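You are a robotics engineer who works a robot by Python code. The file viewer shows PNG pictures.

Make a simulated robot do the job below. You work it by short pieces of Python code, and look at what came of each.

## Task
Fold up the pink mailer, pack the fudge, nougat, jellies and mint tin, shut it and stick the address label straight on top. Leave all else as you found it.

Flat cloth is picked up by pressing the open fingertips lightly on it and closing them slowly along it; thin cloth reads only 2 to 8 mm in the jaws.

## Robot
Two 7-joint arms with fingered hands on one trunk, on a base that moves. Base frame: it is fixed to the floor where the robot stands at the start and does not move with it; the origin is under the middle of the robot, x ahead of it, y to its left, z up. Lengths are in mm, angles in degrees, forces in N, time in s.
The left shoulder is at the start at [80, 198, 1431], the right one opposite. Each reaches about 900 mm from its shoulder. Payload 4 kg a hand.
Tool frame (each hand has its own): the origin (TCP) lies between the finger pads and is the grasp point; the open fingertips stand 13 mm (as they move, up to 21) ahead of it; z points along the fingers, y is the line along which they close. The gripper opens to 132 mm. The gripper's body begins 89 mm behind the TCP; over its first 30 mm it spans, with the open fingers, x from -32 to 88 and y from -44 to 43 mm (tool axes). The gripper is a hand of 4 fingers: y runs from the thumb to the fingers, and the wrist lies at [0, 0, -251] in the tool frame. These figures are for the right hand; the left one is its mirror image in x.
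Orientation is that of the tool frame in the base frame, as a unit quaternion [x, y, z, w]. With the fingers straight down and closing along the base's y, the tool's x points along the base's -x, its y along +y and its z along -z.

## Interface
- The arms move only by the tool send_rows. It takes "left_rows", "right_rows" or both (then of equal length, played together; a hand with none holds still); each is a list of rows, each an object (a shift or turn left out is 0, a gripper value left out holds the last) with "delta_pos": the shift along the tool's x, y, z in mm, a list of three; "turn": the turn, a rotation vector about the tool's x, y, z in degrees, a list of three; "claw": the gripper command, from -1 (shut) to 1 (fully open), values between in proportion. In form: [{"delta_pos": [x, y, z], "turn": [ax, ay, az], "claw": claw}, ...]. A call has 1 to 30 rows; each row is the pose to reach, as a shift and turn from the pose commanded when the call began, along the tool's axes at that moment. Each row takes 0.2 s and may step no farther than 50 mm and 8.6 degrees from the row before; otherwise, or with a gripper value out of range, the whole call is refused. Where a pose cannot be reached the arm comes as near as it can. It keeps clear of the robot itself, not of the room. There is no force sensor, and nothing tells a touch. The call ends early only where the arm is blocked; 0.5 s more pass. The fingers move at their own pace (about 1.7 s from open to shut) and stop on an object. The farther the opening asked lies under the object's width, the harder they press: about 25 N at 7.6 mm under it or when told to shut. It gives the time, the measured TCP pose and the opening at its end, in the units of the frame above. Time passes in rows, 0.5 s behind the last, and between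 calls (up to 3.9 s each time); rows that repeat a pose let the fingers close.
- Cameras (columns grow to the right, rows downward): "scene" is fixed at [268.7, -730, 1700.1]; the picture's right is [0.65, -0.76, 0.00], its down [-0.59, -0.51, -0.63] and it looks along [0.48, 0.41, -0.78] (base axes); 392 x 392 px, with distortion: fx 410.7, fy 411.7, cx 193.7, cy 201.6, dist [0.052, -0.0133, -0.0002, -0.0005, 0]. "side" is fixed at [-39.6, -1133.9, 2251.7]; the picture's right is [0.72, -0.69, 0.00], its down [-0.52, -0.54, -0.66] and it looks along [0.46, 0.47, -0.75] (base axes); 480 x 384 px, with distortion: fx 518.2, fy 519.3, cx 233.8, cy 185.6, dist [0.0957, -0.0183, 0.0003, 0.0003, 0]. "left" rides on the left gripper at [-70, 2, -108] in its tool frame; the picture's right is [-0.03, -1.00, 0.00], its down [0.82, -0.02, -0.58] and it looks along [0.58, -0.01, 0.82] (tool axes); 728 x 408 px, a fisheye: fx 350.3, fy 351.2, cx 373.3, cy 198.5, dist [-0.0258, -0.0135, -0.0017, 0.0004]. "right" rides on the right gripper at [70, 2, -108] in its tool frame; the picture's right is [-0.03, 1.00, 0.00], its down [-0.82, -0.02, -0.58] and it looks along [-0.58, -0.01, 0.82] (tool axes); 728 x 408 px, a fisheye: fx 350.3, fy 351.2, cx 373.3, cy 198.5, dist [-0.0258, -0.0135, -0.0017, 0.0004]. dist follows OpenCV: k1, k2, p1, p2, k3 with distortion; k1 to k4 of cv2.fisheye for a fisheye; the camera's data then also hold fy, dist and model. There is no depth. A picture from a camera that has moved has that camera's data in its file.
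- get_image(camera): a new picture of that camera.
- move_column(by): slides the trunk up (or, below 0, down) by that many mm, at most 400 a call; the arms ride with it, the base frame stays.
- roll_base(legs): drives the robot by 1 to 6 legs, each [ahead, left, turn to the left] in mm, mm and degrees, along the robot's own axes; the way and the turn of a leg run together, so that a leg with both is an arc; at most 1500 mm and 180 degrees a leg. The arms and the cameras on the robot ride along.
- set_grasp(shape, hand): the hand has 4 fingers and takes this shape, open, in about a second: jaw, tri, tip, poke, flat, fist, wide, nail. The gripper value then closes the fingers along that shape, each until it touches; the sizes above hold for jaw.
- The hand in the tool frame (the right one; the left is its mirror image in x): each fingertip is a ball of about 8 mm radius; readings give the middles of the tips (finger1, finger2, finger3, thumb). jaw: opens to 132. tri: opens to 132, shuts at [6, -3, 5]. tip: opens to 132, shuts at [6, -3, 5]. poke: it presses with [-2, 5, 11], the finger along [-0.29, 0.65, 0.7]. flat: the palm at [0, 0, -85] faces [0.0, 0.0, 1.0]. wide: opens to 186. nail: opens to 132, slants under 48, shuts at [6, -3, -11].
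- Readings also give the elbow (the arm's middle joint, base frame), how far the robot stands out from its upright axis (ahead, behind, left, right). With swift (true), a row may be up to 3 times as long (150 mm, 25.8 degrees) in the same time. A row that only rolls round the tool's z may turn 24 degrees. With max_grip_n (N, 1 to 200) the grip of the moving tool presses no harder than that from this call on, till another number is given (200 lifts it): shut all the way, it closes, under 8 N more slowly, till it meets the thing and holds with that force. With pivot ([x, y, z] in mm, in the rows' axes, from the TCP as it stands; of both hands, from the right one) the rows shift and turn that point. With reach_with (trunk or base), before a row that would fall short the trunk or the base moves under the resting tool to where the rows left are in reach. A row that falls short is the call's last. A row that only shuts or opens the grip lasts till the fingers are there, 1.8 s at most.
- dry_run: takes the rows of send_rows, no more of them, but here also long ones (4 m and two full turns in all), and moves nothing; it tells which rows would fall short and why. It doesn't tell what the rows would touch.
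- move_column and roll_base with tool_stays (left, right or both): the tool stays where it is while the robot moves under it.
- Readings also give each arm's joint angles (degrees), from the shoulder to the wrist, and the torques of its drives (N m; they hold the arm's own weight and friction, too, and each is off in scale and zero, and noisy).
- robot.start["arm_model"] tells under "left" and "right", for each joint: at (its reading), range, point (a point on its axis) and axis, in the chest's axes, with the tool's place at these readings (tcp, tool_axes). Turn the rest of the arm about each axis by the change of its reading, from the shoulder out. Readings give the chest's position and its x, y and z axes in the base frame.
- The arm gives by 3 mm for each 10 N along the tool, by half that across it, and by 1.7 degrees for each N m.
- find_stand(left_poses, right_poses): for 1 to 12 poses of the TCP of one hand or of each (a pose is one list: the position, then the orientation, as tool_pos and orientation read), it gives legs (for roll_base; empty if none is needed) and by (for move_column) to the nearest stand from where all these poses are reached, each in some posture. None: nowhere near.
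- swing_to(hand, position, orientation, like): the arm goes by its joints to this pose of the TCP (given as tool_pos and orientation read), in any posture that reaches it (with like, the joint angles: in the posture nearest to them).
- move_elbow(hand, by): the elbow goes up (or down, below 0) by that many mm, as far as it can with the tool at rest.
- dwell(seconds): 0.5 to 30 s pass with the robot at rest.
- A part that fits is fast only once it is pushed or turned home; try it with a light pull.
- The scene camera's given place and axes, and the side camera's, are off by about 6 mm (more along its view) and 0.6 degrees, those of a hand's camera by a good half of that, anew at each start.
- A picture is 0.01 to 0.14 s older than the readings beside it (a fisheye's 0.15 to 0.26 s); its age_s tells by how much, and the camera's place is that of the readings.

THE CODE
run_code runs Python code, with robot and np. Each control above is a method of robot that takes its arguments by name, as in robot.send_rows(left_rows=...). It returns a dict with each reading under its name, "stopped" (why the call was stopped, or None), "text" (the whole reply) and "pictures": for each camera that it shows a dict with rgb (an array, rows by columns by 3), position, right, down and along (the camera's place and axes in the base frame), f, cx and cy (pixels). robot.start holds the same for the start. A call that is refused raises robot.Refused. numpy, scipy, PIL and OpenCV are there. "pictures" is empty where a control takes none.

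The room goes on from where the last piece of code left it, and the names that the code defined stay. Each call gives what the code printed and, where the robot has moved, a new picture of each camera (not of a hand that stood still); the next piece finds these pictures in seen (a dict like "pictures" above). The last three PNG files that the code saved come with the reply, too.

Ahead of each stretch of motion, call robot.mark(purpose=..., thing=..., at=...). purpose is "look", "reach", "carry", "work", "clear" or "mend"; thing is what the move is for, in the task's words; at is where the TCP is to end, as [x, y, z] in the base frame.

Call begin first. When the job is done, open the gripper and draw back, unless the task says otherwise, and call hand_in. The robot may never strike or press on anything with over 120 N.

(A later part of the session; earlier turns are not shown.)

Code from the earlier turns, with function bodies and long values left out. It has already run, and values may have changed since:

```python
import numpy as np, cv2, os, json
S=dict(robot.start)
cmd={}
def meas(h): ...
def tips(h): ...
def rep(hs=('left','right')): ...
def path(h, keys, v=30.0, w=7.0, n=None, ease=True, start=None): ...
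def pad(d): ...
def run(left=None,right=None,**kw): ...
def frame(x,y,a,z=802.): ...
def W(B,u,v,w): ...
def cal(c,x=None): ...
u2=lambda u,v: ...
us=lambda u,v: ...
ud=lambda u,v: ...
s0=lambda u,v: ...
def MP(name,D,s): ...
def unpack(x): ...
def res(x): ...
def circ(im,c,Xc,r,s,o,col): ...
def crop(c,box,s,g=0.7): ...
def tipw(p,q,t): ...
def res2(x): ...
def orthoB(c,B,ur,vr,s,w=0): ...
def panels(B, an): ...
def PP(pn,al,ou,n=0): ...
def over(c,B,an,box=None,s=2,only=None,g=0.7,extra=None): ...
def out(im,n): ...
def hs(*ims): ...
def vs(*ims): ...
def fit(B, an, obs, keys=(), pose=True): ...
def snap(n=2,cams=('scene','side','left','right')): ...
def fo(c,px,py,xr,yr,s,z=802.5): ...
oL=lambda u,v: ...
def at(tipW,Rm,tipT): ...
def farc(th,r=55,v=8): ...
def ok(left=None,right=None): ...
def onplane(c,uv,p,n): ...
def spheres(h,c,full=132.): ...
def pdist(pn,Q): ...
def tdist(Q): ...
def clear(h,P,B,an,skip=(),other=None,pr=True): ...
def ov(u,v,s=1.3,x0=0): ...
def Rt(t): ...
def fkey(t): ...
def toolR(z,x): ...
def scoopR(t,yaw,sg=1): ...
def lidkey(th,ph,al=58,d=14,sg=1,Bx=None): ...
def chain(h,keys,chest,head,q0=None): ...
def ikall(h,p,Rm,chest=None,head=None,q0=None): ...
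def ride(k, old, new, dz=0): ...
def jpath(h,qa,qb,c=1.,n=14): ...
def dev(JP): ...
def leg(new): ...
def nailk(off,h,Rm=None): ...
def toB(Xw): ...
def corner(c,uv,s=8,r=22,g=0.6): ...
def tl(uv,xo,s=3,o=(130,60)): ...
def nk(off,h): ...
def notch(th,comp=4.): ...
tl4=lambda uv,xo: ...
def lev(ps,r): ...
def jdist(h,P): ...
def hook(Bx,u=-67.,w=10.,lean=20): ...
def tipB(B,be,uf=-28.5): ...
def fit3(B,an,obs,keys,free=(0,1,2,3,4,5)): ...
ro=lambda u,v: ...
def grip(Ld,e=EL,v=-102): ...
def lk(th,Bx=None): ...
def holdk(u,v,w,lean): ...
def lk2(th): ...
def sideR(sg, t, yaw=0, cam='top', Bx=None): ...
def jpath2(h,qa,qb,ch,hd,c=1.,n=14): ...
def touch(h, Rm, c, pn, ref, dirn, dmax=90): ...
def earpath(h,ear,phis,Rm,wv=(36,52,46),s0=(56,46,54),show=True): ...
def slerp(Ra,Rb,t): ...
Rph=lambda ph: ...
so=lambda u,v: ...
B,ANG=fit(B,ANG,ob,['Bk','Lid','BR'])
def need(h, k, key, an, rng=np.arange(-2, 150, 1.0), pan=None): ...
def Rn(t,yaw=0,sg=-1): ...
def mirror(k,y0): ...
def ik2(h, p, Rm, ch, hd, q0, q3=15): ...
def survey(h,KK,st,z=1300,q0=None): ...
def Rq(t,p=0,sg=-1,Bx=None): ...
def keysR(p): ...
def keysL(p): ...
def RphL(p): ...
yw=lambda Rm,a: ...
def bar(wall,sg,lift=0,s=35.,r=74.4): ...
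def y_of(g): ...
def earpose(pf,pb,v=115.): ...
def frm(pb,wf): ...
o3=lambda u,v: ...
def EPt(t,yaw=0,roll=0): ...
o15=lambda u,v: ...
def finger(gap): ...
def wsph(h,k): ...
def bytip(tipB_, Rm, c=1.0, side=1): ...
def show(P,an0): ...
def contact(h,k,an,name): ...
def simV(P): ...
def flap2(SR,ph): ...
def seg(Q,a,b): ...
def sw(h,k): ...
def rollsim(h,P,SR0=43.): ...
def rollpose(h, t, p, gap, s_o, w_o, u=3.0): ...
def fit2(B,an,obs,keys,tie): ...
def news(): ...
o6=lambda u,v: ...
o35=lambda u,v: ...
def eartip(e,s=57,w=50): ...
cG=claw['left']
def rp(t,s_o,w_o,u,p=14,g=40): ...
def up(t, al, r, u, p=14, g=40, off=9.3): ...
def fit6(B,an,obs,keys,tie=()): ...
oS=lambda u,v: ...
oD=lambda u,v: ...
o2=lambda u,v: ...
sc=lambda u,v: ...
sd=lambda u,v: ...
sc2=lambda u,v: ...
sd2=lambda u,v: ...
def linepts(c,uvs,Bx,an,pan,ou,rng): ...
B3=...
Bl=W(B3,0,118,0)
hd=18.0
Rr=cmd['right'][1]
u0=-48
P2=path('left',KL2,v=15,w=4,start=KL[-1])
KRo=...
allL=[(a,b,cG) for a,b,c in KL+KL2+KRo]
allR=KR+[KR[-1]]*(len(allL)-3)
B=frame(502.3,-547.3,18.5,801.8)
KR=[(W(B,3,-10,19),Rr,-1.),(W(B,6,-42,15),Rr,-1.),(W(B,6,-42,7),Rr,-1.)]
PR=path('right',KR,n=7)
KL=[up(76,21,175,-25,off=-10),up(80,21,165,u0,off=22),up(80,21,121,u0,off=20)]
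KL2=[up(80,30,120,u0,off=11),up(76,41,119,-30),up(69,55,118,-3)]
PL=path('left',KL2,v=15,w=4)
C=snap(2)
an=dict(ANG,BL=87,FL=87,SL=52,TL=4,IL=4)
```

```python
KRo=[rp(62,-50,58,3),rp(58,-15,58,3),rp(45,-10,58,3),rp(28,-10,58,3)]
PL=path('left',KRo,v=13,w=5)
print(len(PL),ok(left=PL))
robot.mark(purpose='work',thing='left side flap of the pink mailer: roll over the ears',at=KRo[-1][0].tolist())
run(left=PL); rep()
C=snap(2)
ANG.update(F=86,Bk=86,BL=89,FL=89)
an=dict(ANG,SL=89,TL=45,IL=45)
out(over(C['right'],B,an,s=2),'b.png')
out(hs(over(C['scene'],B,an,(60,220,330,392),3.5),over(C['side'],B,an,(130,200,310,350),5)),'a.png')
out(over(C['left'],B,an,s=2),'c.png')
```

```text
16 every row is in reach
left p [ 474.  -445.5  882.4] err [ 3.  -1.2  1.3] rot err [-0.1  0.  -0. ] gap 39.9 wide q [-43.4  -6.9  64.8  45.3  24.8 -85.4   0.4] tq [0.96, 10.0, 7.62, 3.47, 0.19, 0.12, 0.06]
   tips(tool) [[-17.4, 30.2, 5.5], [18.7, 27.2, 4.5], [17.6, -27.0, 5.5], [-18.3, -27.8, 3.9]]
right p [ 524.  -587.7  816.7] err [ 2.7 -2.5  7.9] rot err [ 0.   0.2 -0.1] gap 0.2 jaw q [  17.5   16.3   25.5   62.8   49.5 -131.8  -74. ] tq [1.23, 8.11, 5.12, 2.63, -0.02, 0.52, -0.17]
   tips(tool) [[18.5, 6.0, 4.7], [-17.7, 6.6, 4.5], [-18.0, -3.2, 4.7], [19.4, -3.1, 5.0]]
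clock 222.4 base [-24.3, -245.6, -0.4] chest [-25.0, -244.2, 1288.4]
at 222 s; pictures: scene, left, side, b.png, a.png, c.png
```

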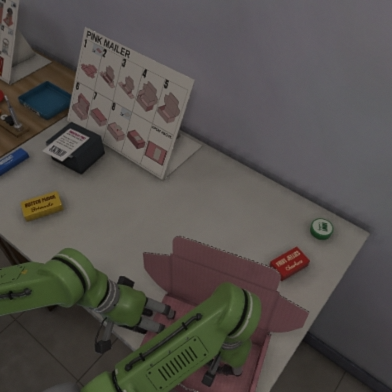

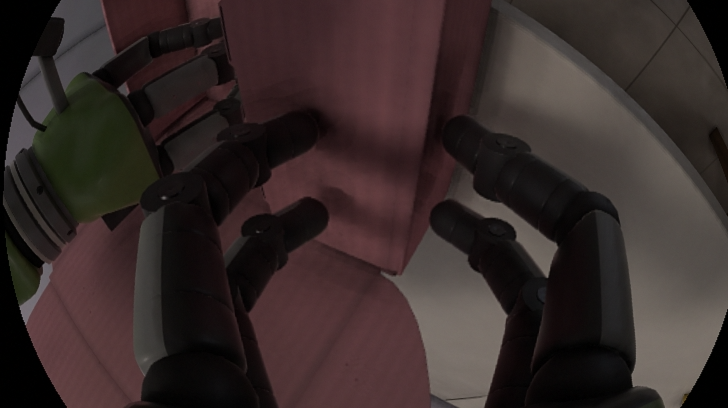

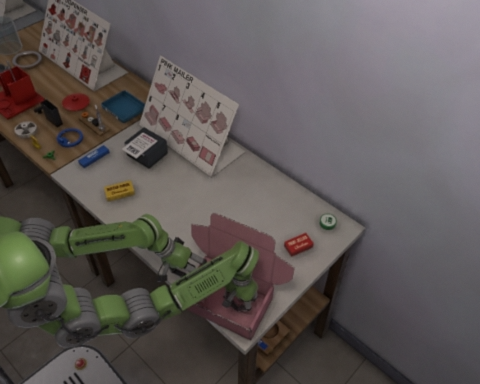

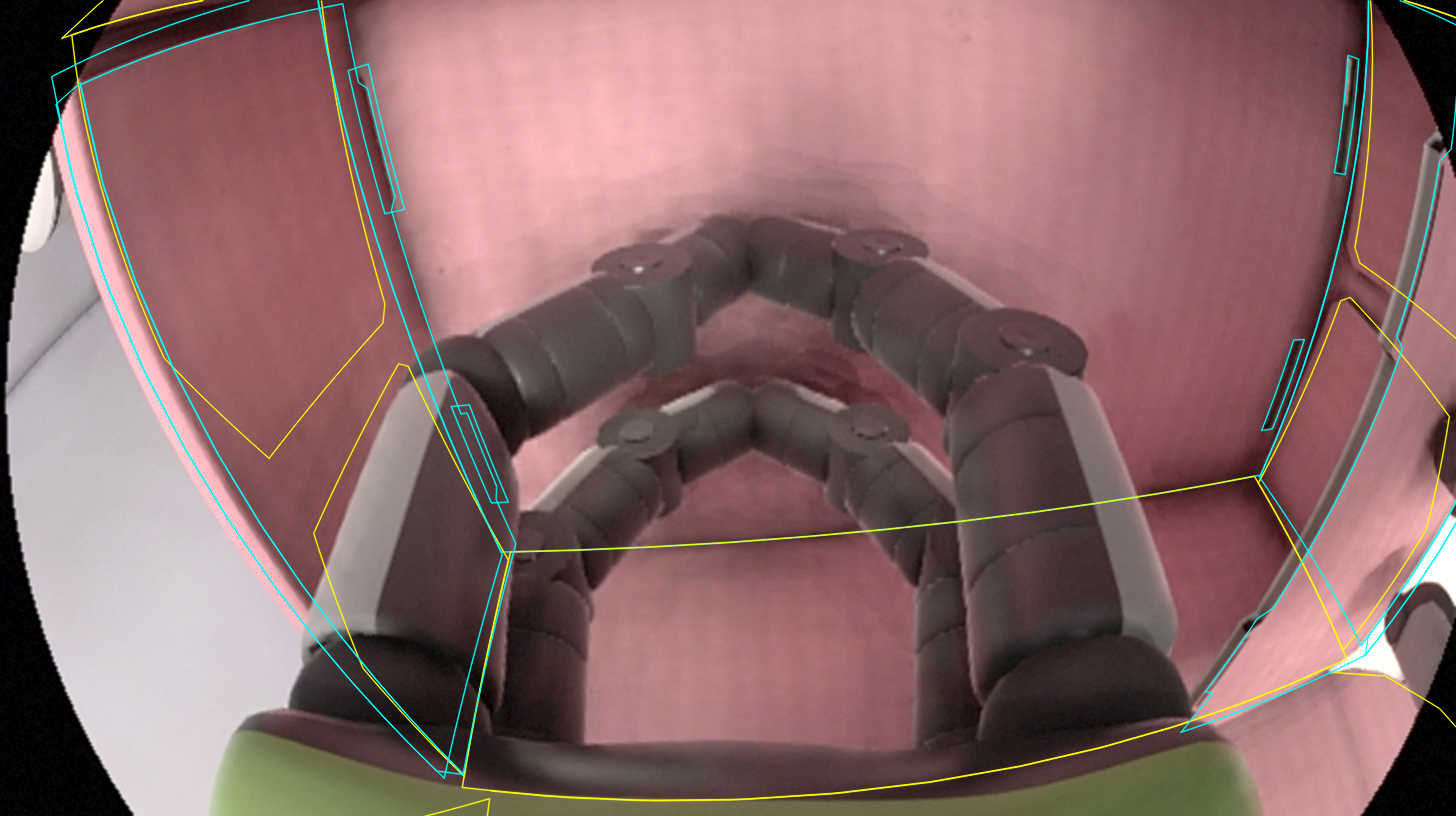

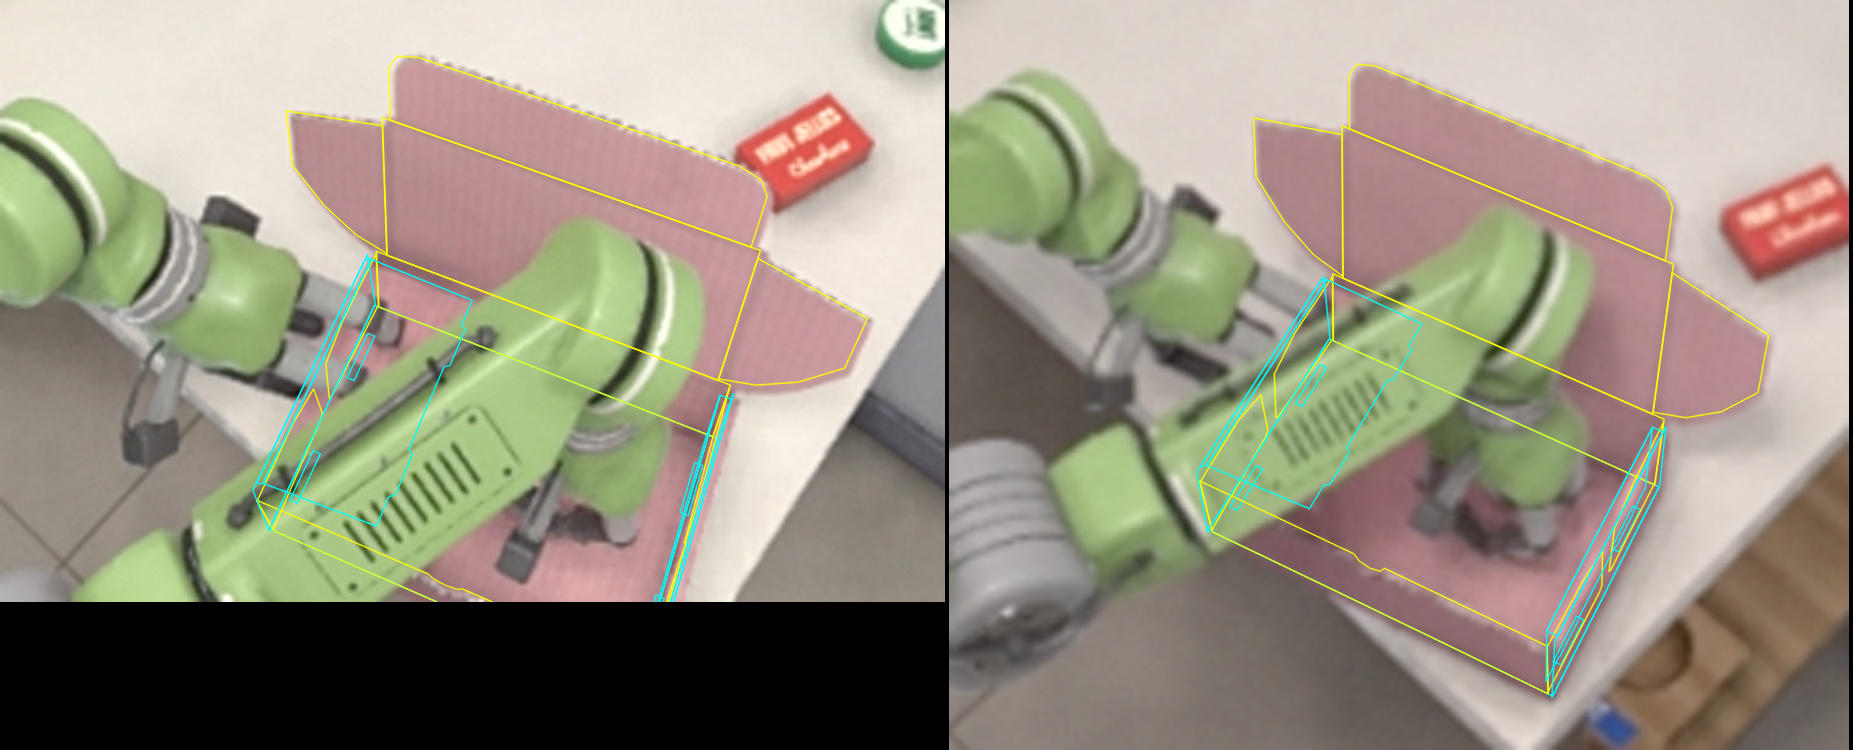

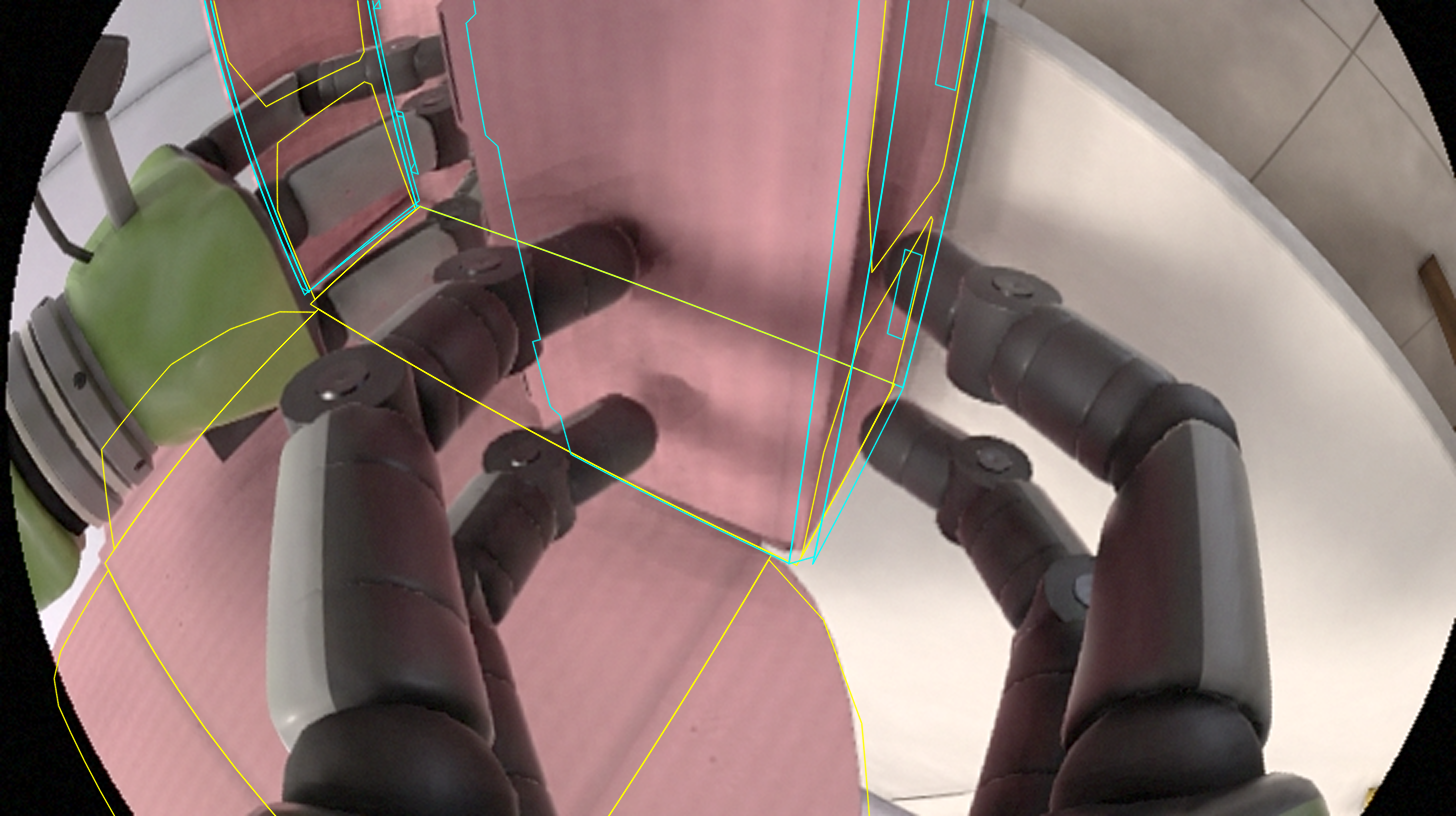

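```python
B=frame(502.5,-548.8,18.5,801.8)
KRo=[rp(12,-10,56,2),rp(2,-10,52,2)]
PL=path('left',KRo,v=13,w=5)
K3=[(W(B,2,115,50),Rq(16,14,1),cG),(W(B,2,115,37),Rq(-6,14,1),cG)]
print(len(PL),ok(left=PL+K3))
robot.mark(purpose='work',thing='left side flap of the pink mailer: roll over the ears',at=KRo[-1][0].tolist())
run(left=PL); rep()
C=snap(2)
an=dict(ANG,SL=89,TL=64,IL=64)
out(over(C['right'],B,an,s=2),'b.png')
out(hs(over(C['scene'],B,an,(60,220,330,392),3.5),over(C['side'],B,an,(130,200,310,350),5)),'a.png')
out(over(C['left'],B,an,s=2),'c.png')
print(toB(tips('left')))
```

```text
7 every row is in reach
left p [ 473.7 -454.8  865.3] err [ 1.1 -1.8  1.3] rot err [-0.1  0.1  0.3] gap 39.7 wide q [ -49.1   25.4   49.5   18.5   20.8 -104.4   11.1] tq [1.23, 13.1, 7.52, 3.13, 0.11, -0.24, 0.07]
   tips(tool) [[-18.1, 27.4, 5.9], [18.7, 27.2, 4.5], [17.6, -27.0, 5.5], [-18.2, -29.2, 5.7]]
right p [ 524.  -587.7  816.7] err [ 2.7 -2.5  7.9] rot err [ 0.   0.2 -0.1] gap 0.2 jaw q [  17.5   16.2   25.6   62.9   49.6 -131.9  -73.9] tq [1.63, 7.94, 4.83, 2.78, -0.17, 0.49, -0.19]
   tips(tool) [[18.5, 6.0, 4.7], [-17.7, 6.6, 4.5], [-18.0, -3.2, 4.7], [19.4, -3.1, 5.0]]
clock 224.3 base [-24.4, -245.5, -0.4] chest [-24.7, -244.7, 1288.4]
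[[-13.5  70.5  54.4]
 [ 21.9  71.2  64.6]
 [ 20.8 125.3  61.4]
 [-13.9 127.   52.6]]
at 224 s; pictures: scene, left, side, b.png, a.png, c.png
```

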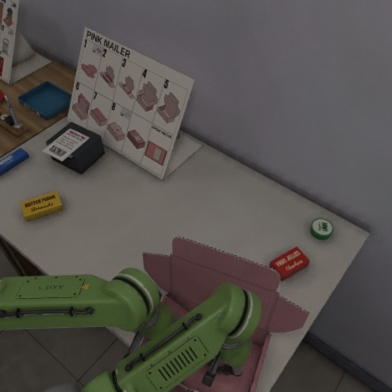

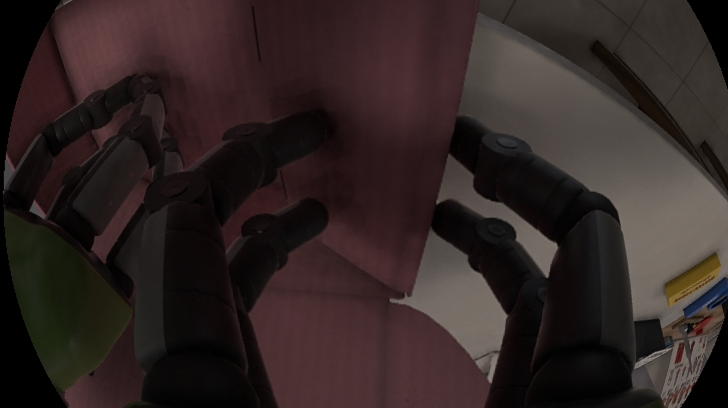

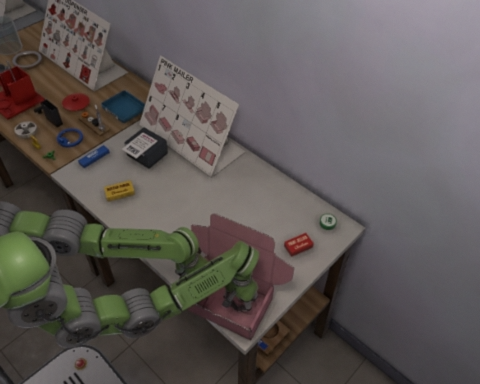

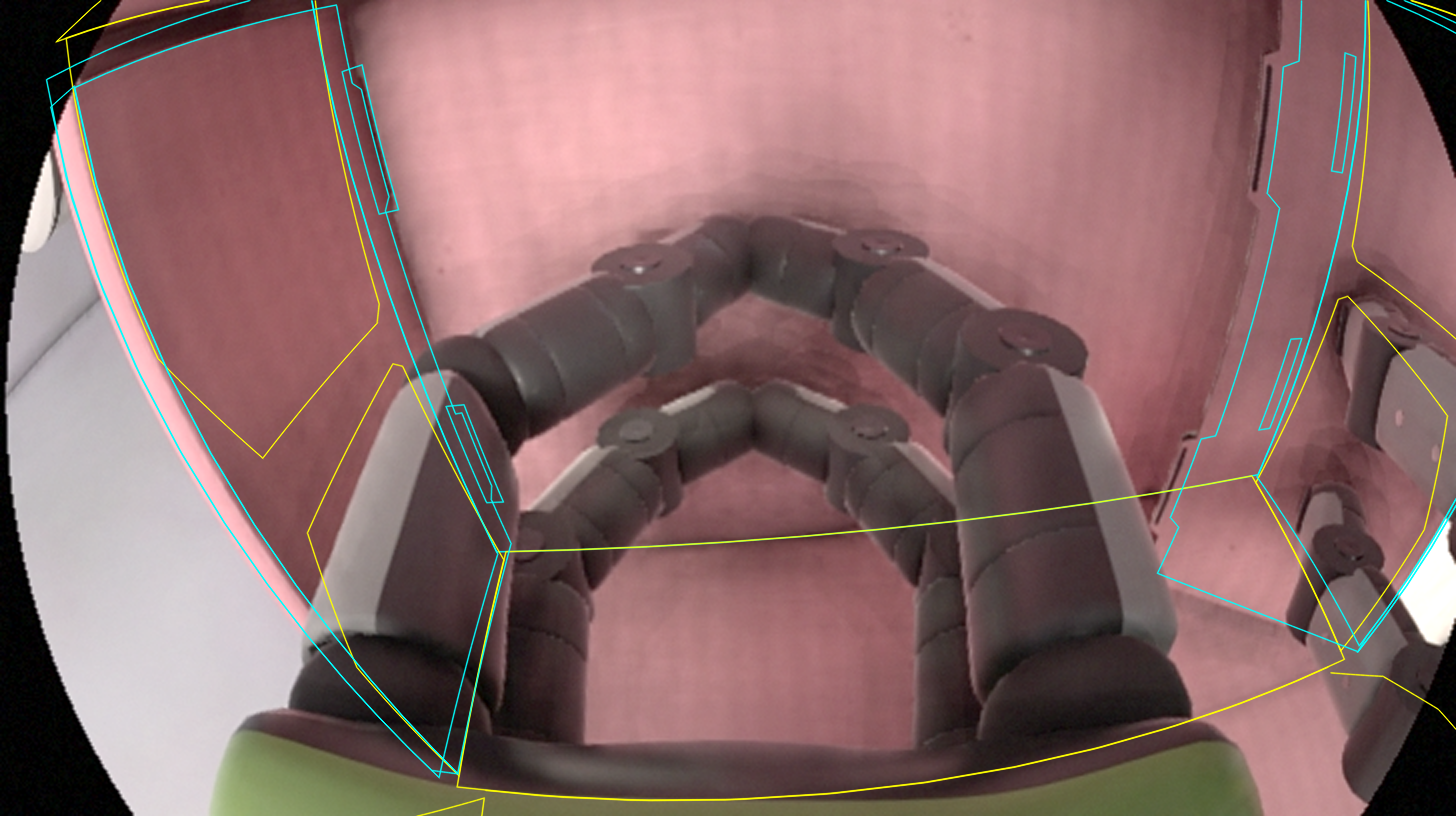

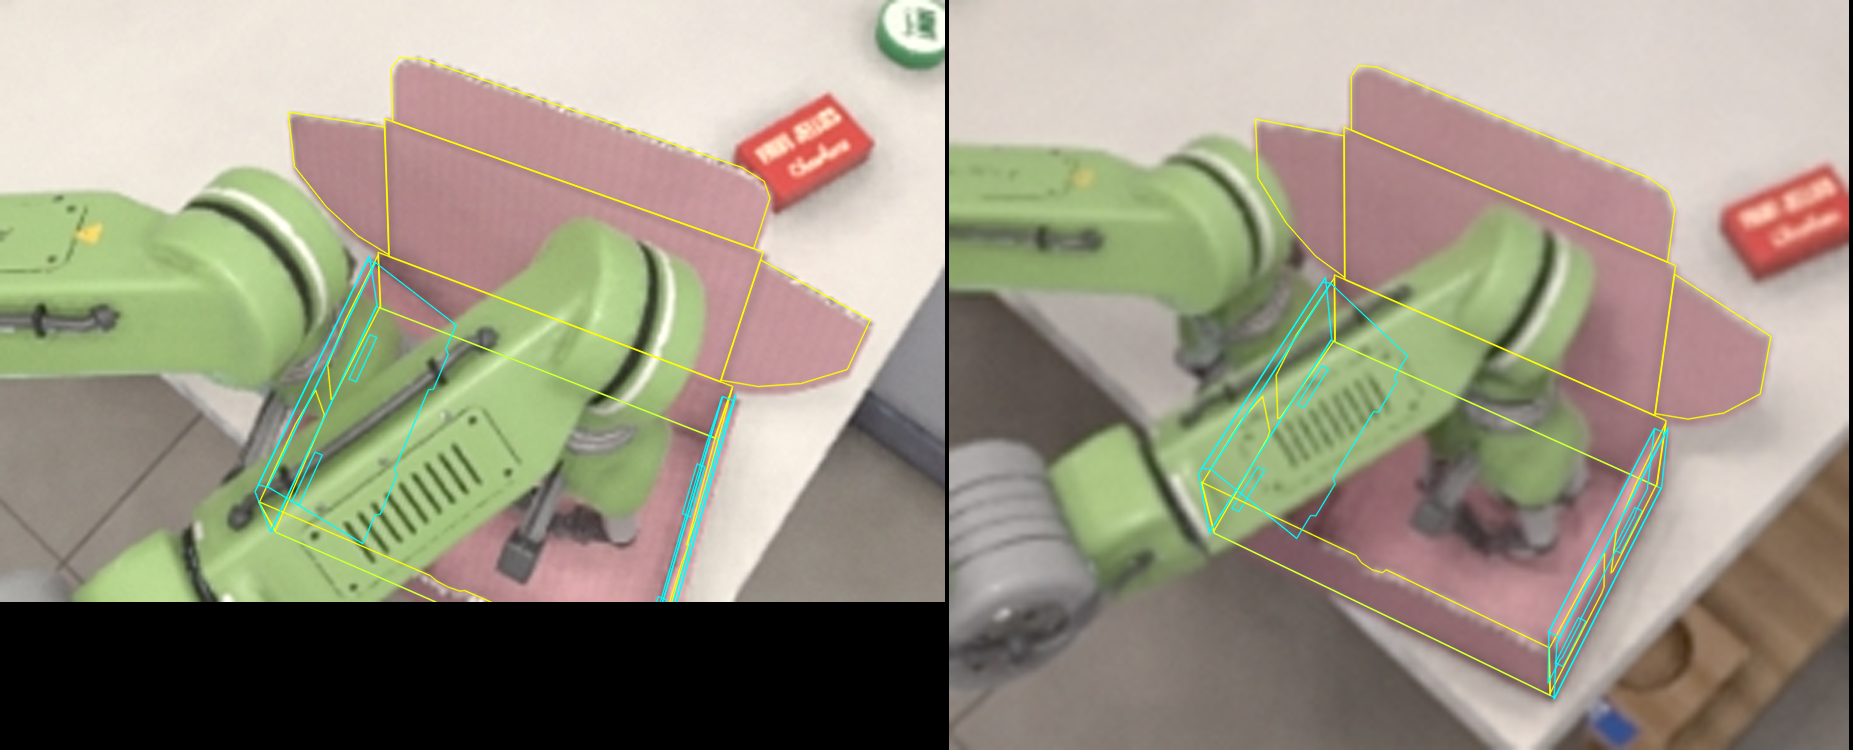

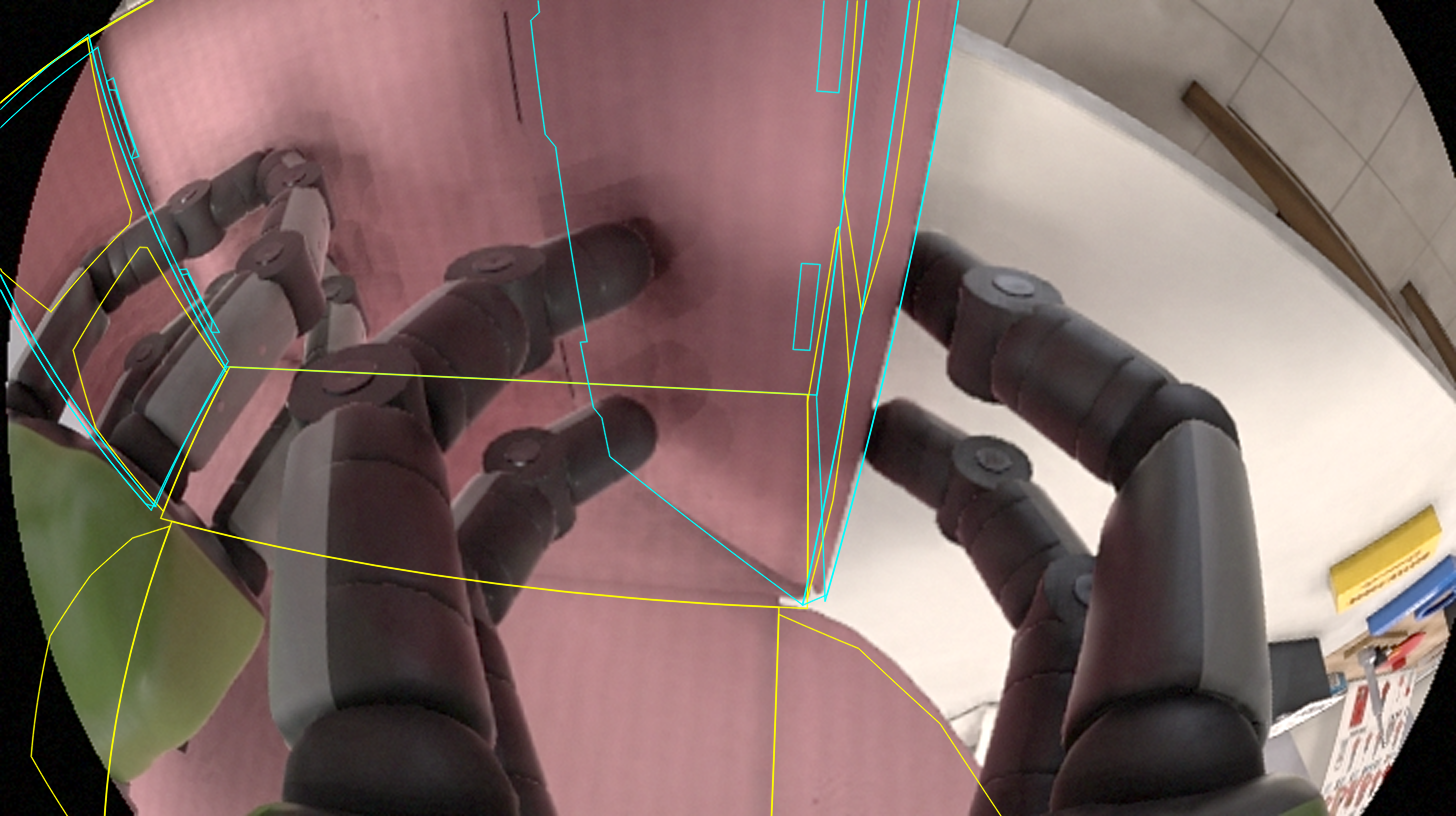

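```python
B=frame(502.4,-547.8,18.5,801.8)
K3=[(W(B,2,116,50),Rq(17,14,1),cG)]
PL=path('left',K3,n=5,ease=False)
PL=[(a,b,-1.) for a,b,c in PL]+[(K3[0][0],K3[0][1],-1.)]*2
robot.mark(purpose='work',thing='left inner wall of the pink mailer: press out against the ears',at=K3[0][0].tolist())
run(left=PL,max_grip_n=26); rep()
C=snap(2)
an=dict(ANG,SL=89,TL=88,IL=88)
out(over(C['right'],B,an,(500,0,728,408),3),'b.png')
out(hs(over(C['scene'],B,an,(60,220,330,392),3.5),over(C['side'],B,an,(130,200,310,350),5)),'a.png')
out(crop(C['left'],(0,0,728,408),2),'c.png')
print(toB(tips('left')))
```

```text
left p [ 468.7 -441.7  854. ] err [ 1.2 -4.5  2.2] rot err [0.  0.2 0. ] gap 28.1 wide q [-45.7   2.4  61.2  34.8  22.1 -92.4   4.3] tq [2.52, 9.91, 7.26, 3.28, -0.45, -1.06, 0.14]
   tips(tool) [[-17.8, 20.5, 4.2], [18.2, 18.7, 5.2], [17.4, -13.7, 1.8], [-18.5, -17.8, 3.3]]
right p [ 524.1 -587.9  816.7] err [ 2.8 -2.7  7.9] rot err [ 0.1  0.2 -0.2] gap 0.2 jaw q [  17.5   16.2   25.6   62.8   49.7 -132.   -73.7] tq [1.98, 7.78, 5.44, 3.1, -0.4, 0.43, -0.13]
   tips(tool) [[18.5, 6.0, 4.7], [-17.7, 6.6, 4.5], [-18.0, -3.2, 4.7], [18.8, -2.5, 3.8]]
clock 226.2 base [-24.3, -245.6, -0.4] chest [-25.4, -245.6, 1288.9]
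[[-14.5  89.2  50.2]
 [ 20.6  93.2  57. ]
 [ 19.  125.1  50.5]
 [-15.5 126.1  39.7]]
at 226 s; pictures: scene, left, side, b.png, a.png, c.png
```

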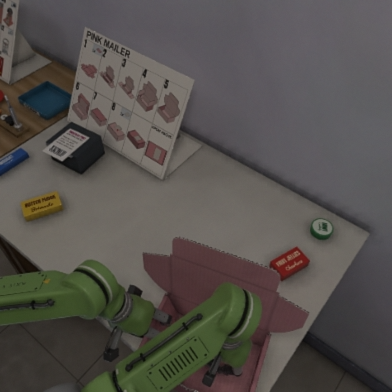

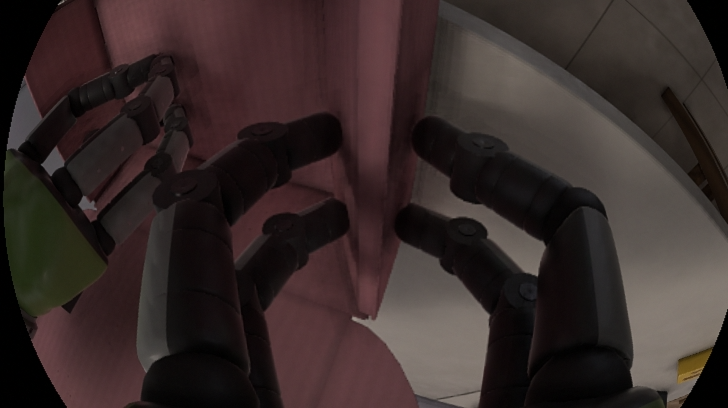

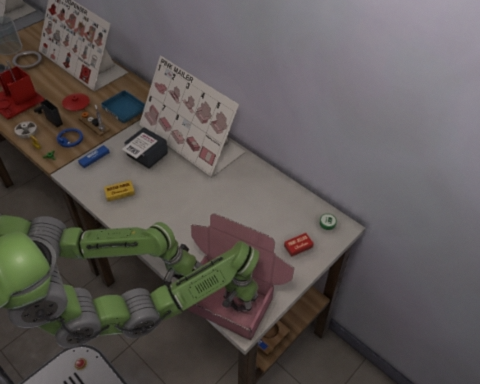

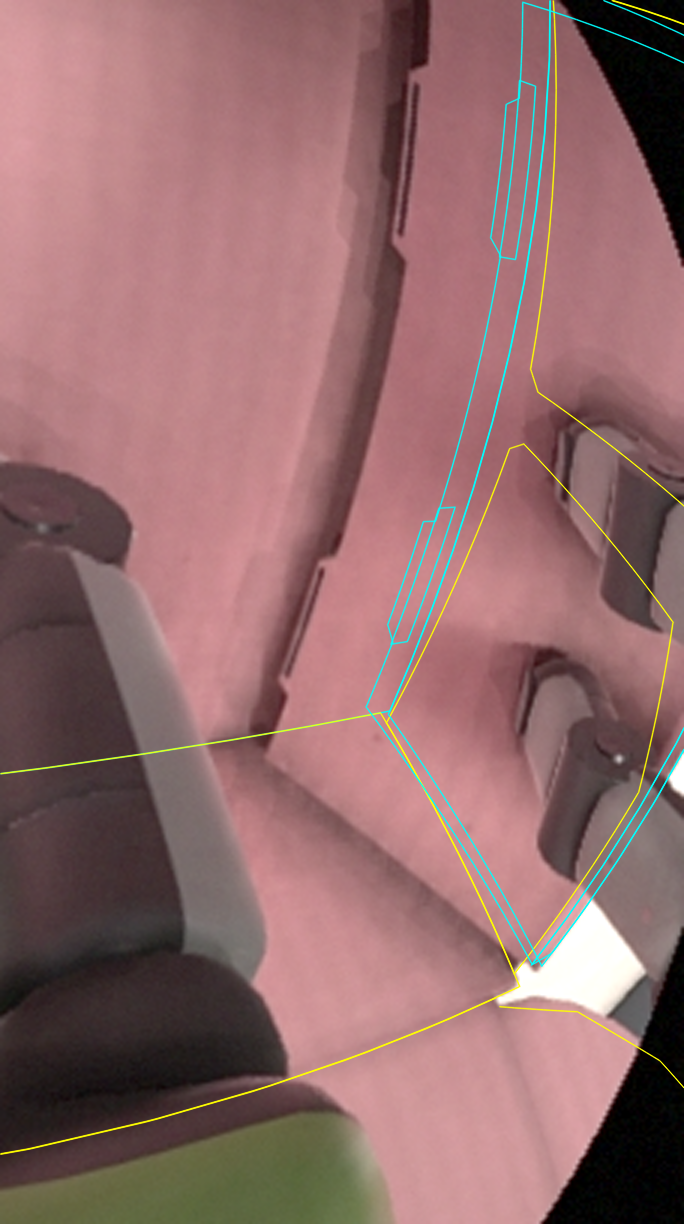

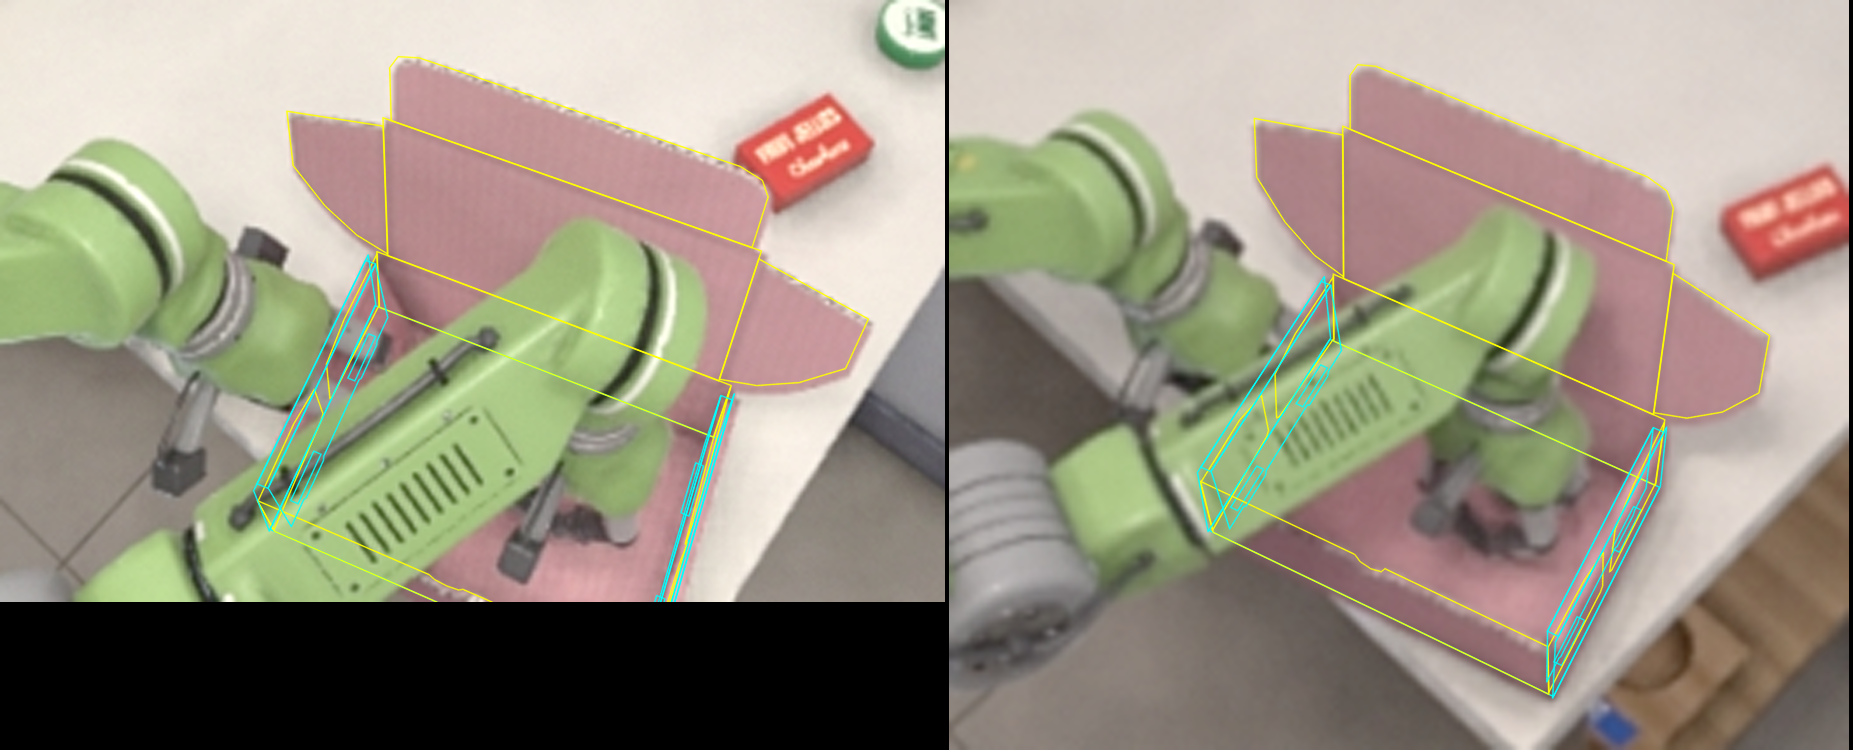

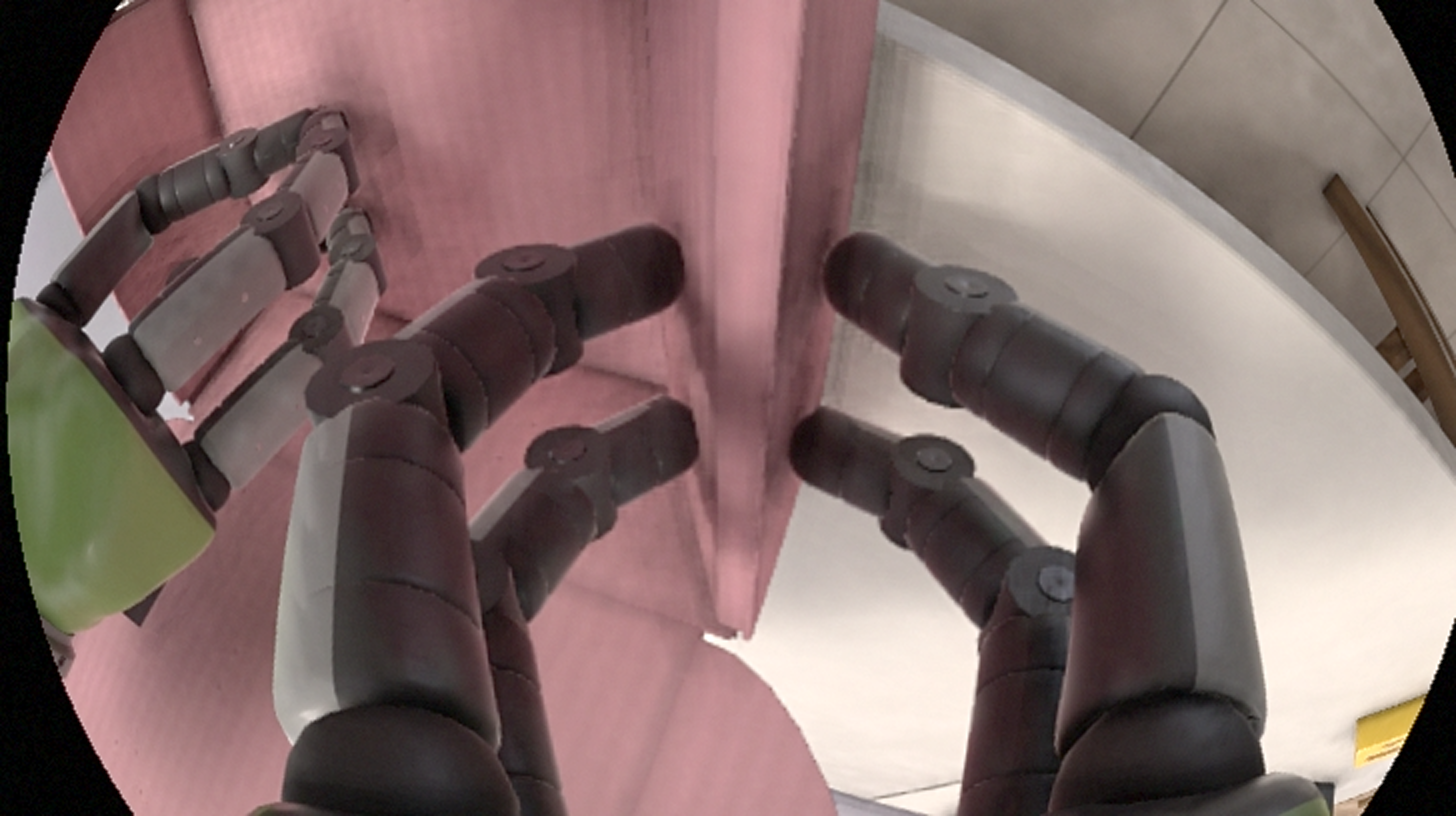

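```python
k=(W(B,2,115,48),Rq(17,14,1),-1.)
run(left=[k]*5,max_grip_n=36); rep(['left'])
C=snap(2,('left','right'))
an=dict(ANG,SL=89,TL=88,IL=88)
out(hs(over(C['right'],B,an,(500,0,728,408),2.5),crop(C['left'],(200,0,560,408),2.5)),'b.png')
print(toB(tips('left')))
```

```text
left p [ 470.9 -438.8  852.3] err [ 3.1 -0.7  2.5] rot err [ 0.3  0.2 -0.1] gap 22.4 wide q [-45.6   2.6  60.9  34.6  22.  -92.3   4.1] tq [2.26, 10.34, 7.68, 3.24, -0.17, -0.27, 0.22]
   tips(tool) [[-17.8, 14.8, 2.9], [17.9, 15.3, 4.0], [17.9, -10.8, 1.0], [-18.1, -13.2, 2.4]]
clock 227.9 base [-24.4, -245.6, -0.4] chest [-24.9, -244.0, 1287.6]
[[-11.9  97.2  48. ]
 [ 23.   98.8  55.3]
 [ 22.3 124.7  50.6]
 [-12.3 124.1  40.3]]
at 228 s; pictures: scene, side, b.png
```

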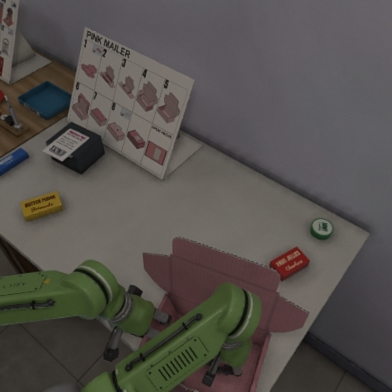

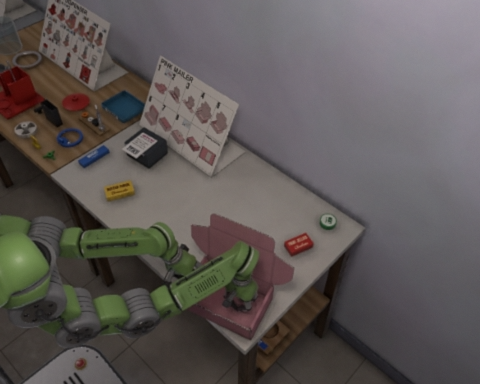

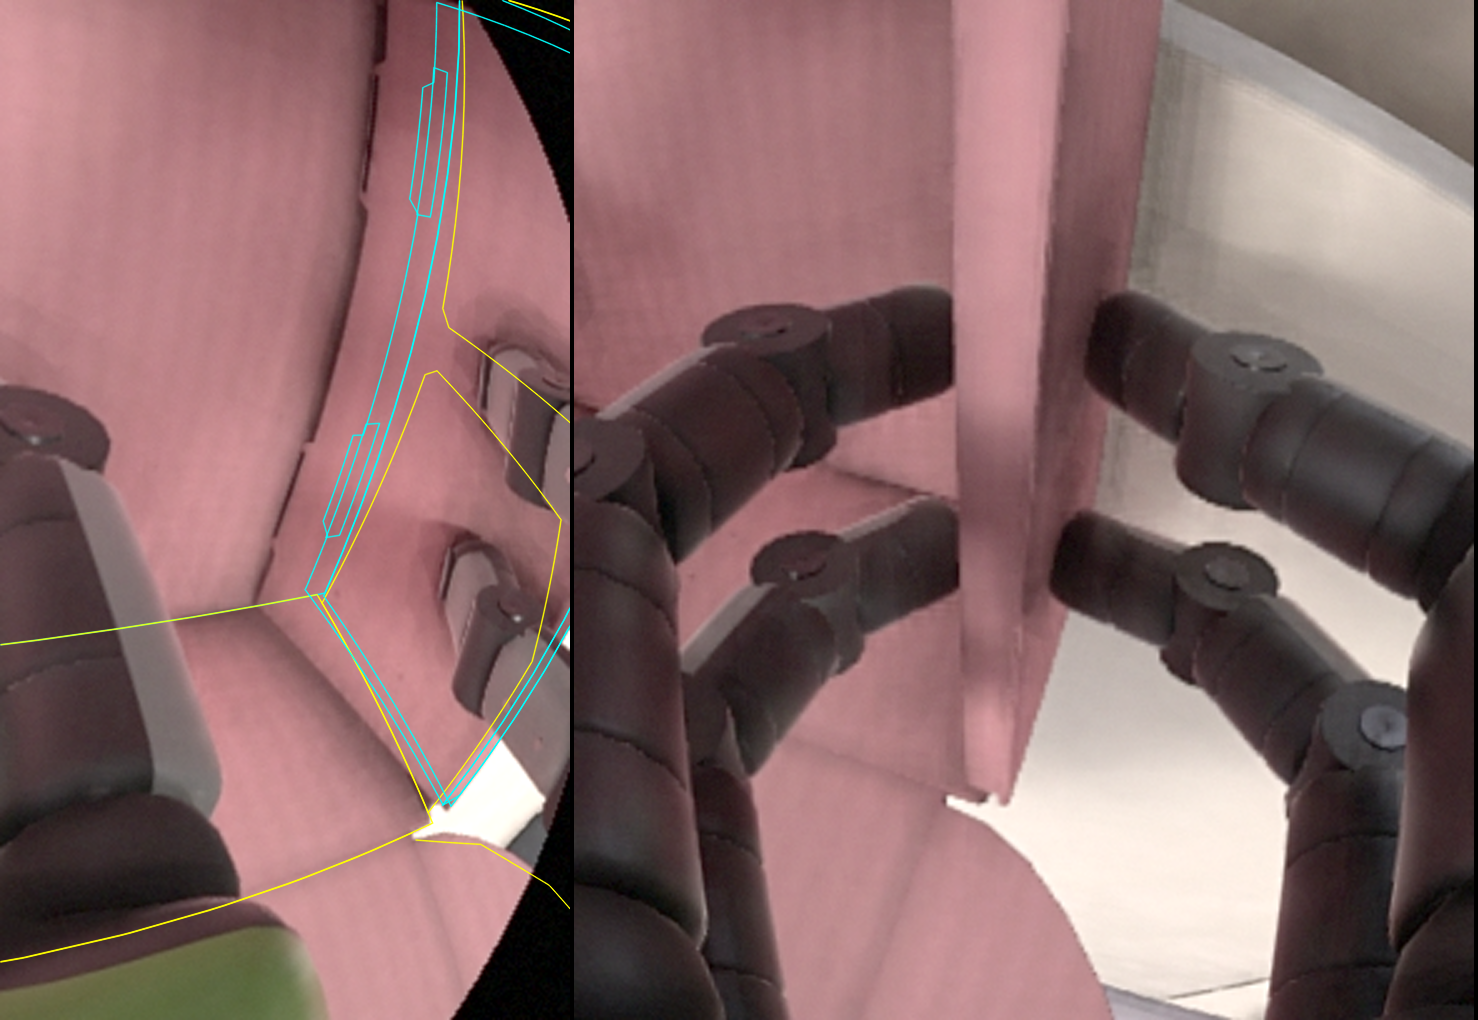

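```python
K=[(W(B,1,113.5,32),Rq(-2,14,1),-1.)]
PL=path('left',K,n=5,ease=False); print(ok(left=PL))
robot.mark(purpose='work',thing='left inner wall of the pink mailer: press out against the ears',at=K[0][0].tolist())
run(left=PL,max_grip_n=7); rep(['left'])
C=snap(2,('left','right'))
an=dict(ANG,SL=89,TL=88,IL=88)
out(hs(over(C['right'],B,an,(500,0,728,408),2.5),crop(C['left'],(200,0,560,408),2.5)),'b.png')
print(toB(tips('left')), toB(meas('left')[0]))
```

```text
every row is in reach
left p [ 472.4 -444.8  847.1] err [ 5.1 -5.  13.3] rot err [-0.3 -0.7  0.1] gap 24.2 wide q [ -49.6   27.6   45.9   16.2   18.2 -103.5   11.2] tq [1.77, 5.15, 1.37, -0.86, 0.88, -0.41, 0.02]
   tips(tool) [[-17.3, 16.9, 2.7], [18.3, 13.1, 3.3], [17.5, -15.4, 3.4], [-18.8, -15.8, 4.2]]
clock 229.4 base [-24.3, -245.6, -0.4] chest [-26.5, -244.6, 1288.6]
[[-11.8  90.4  37.9]
 [ 22.8  94.1  46.4]
 [ 22.  122.6  46.8]
 [-12.9 123.2  36.9]] [  4.2 107.2  45.3]
at 229 s; pictures: scene, left, side, b.png
```

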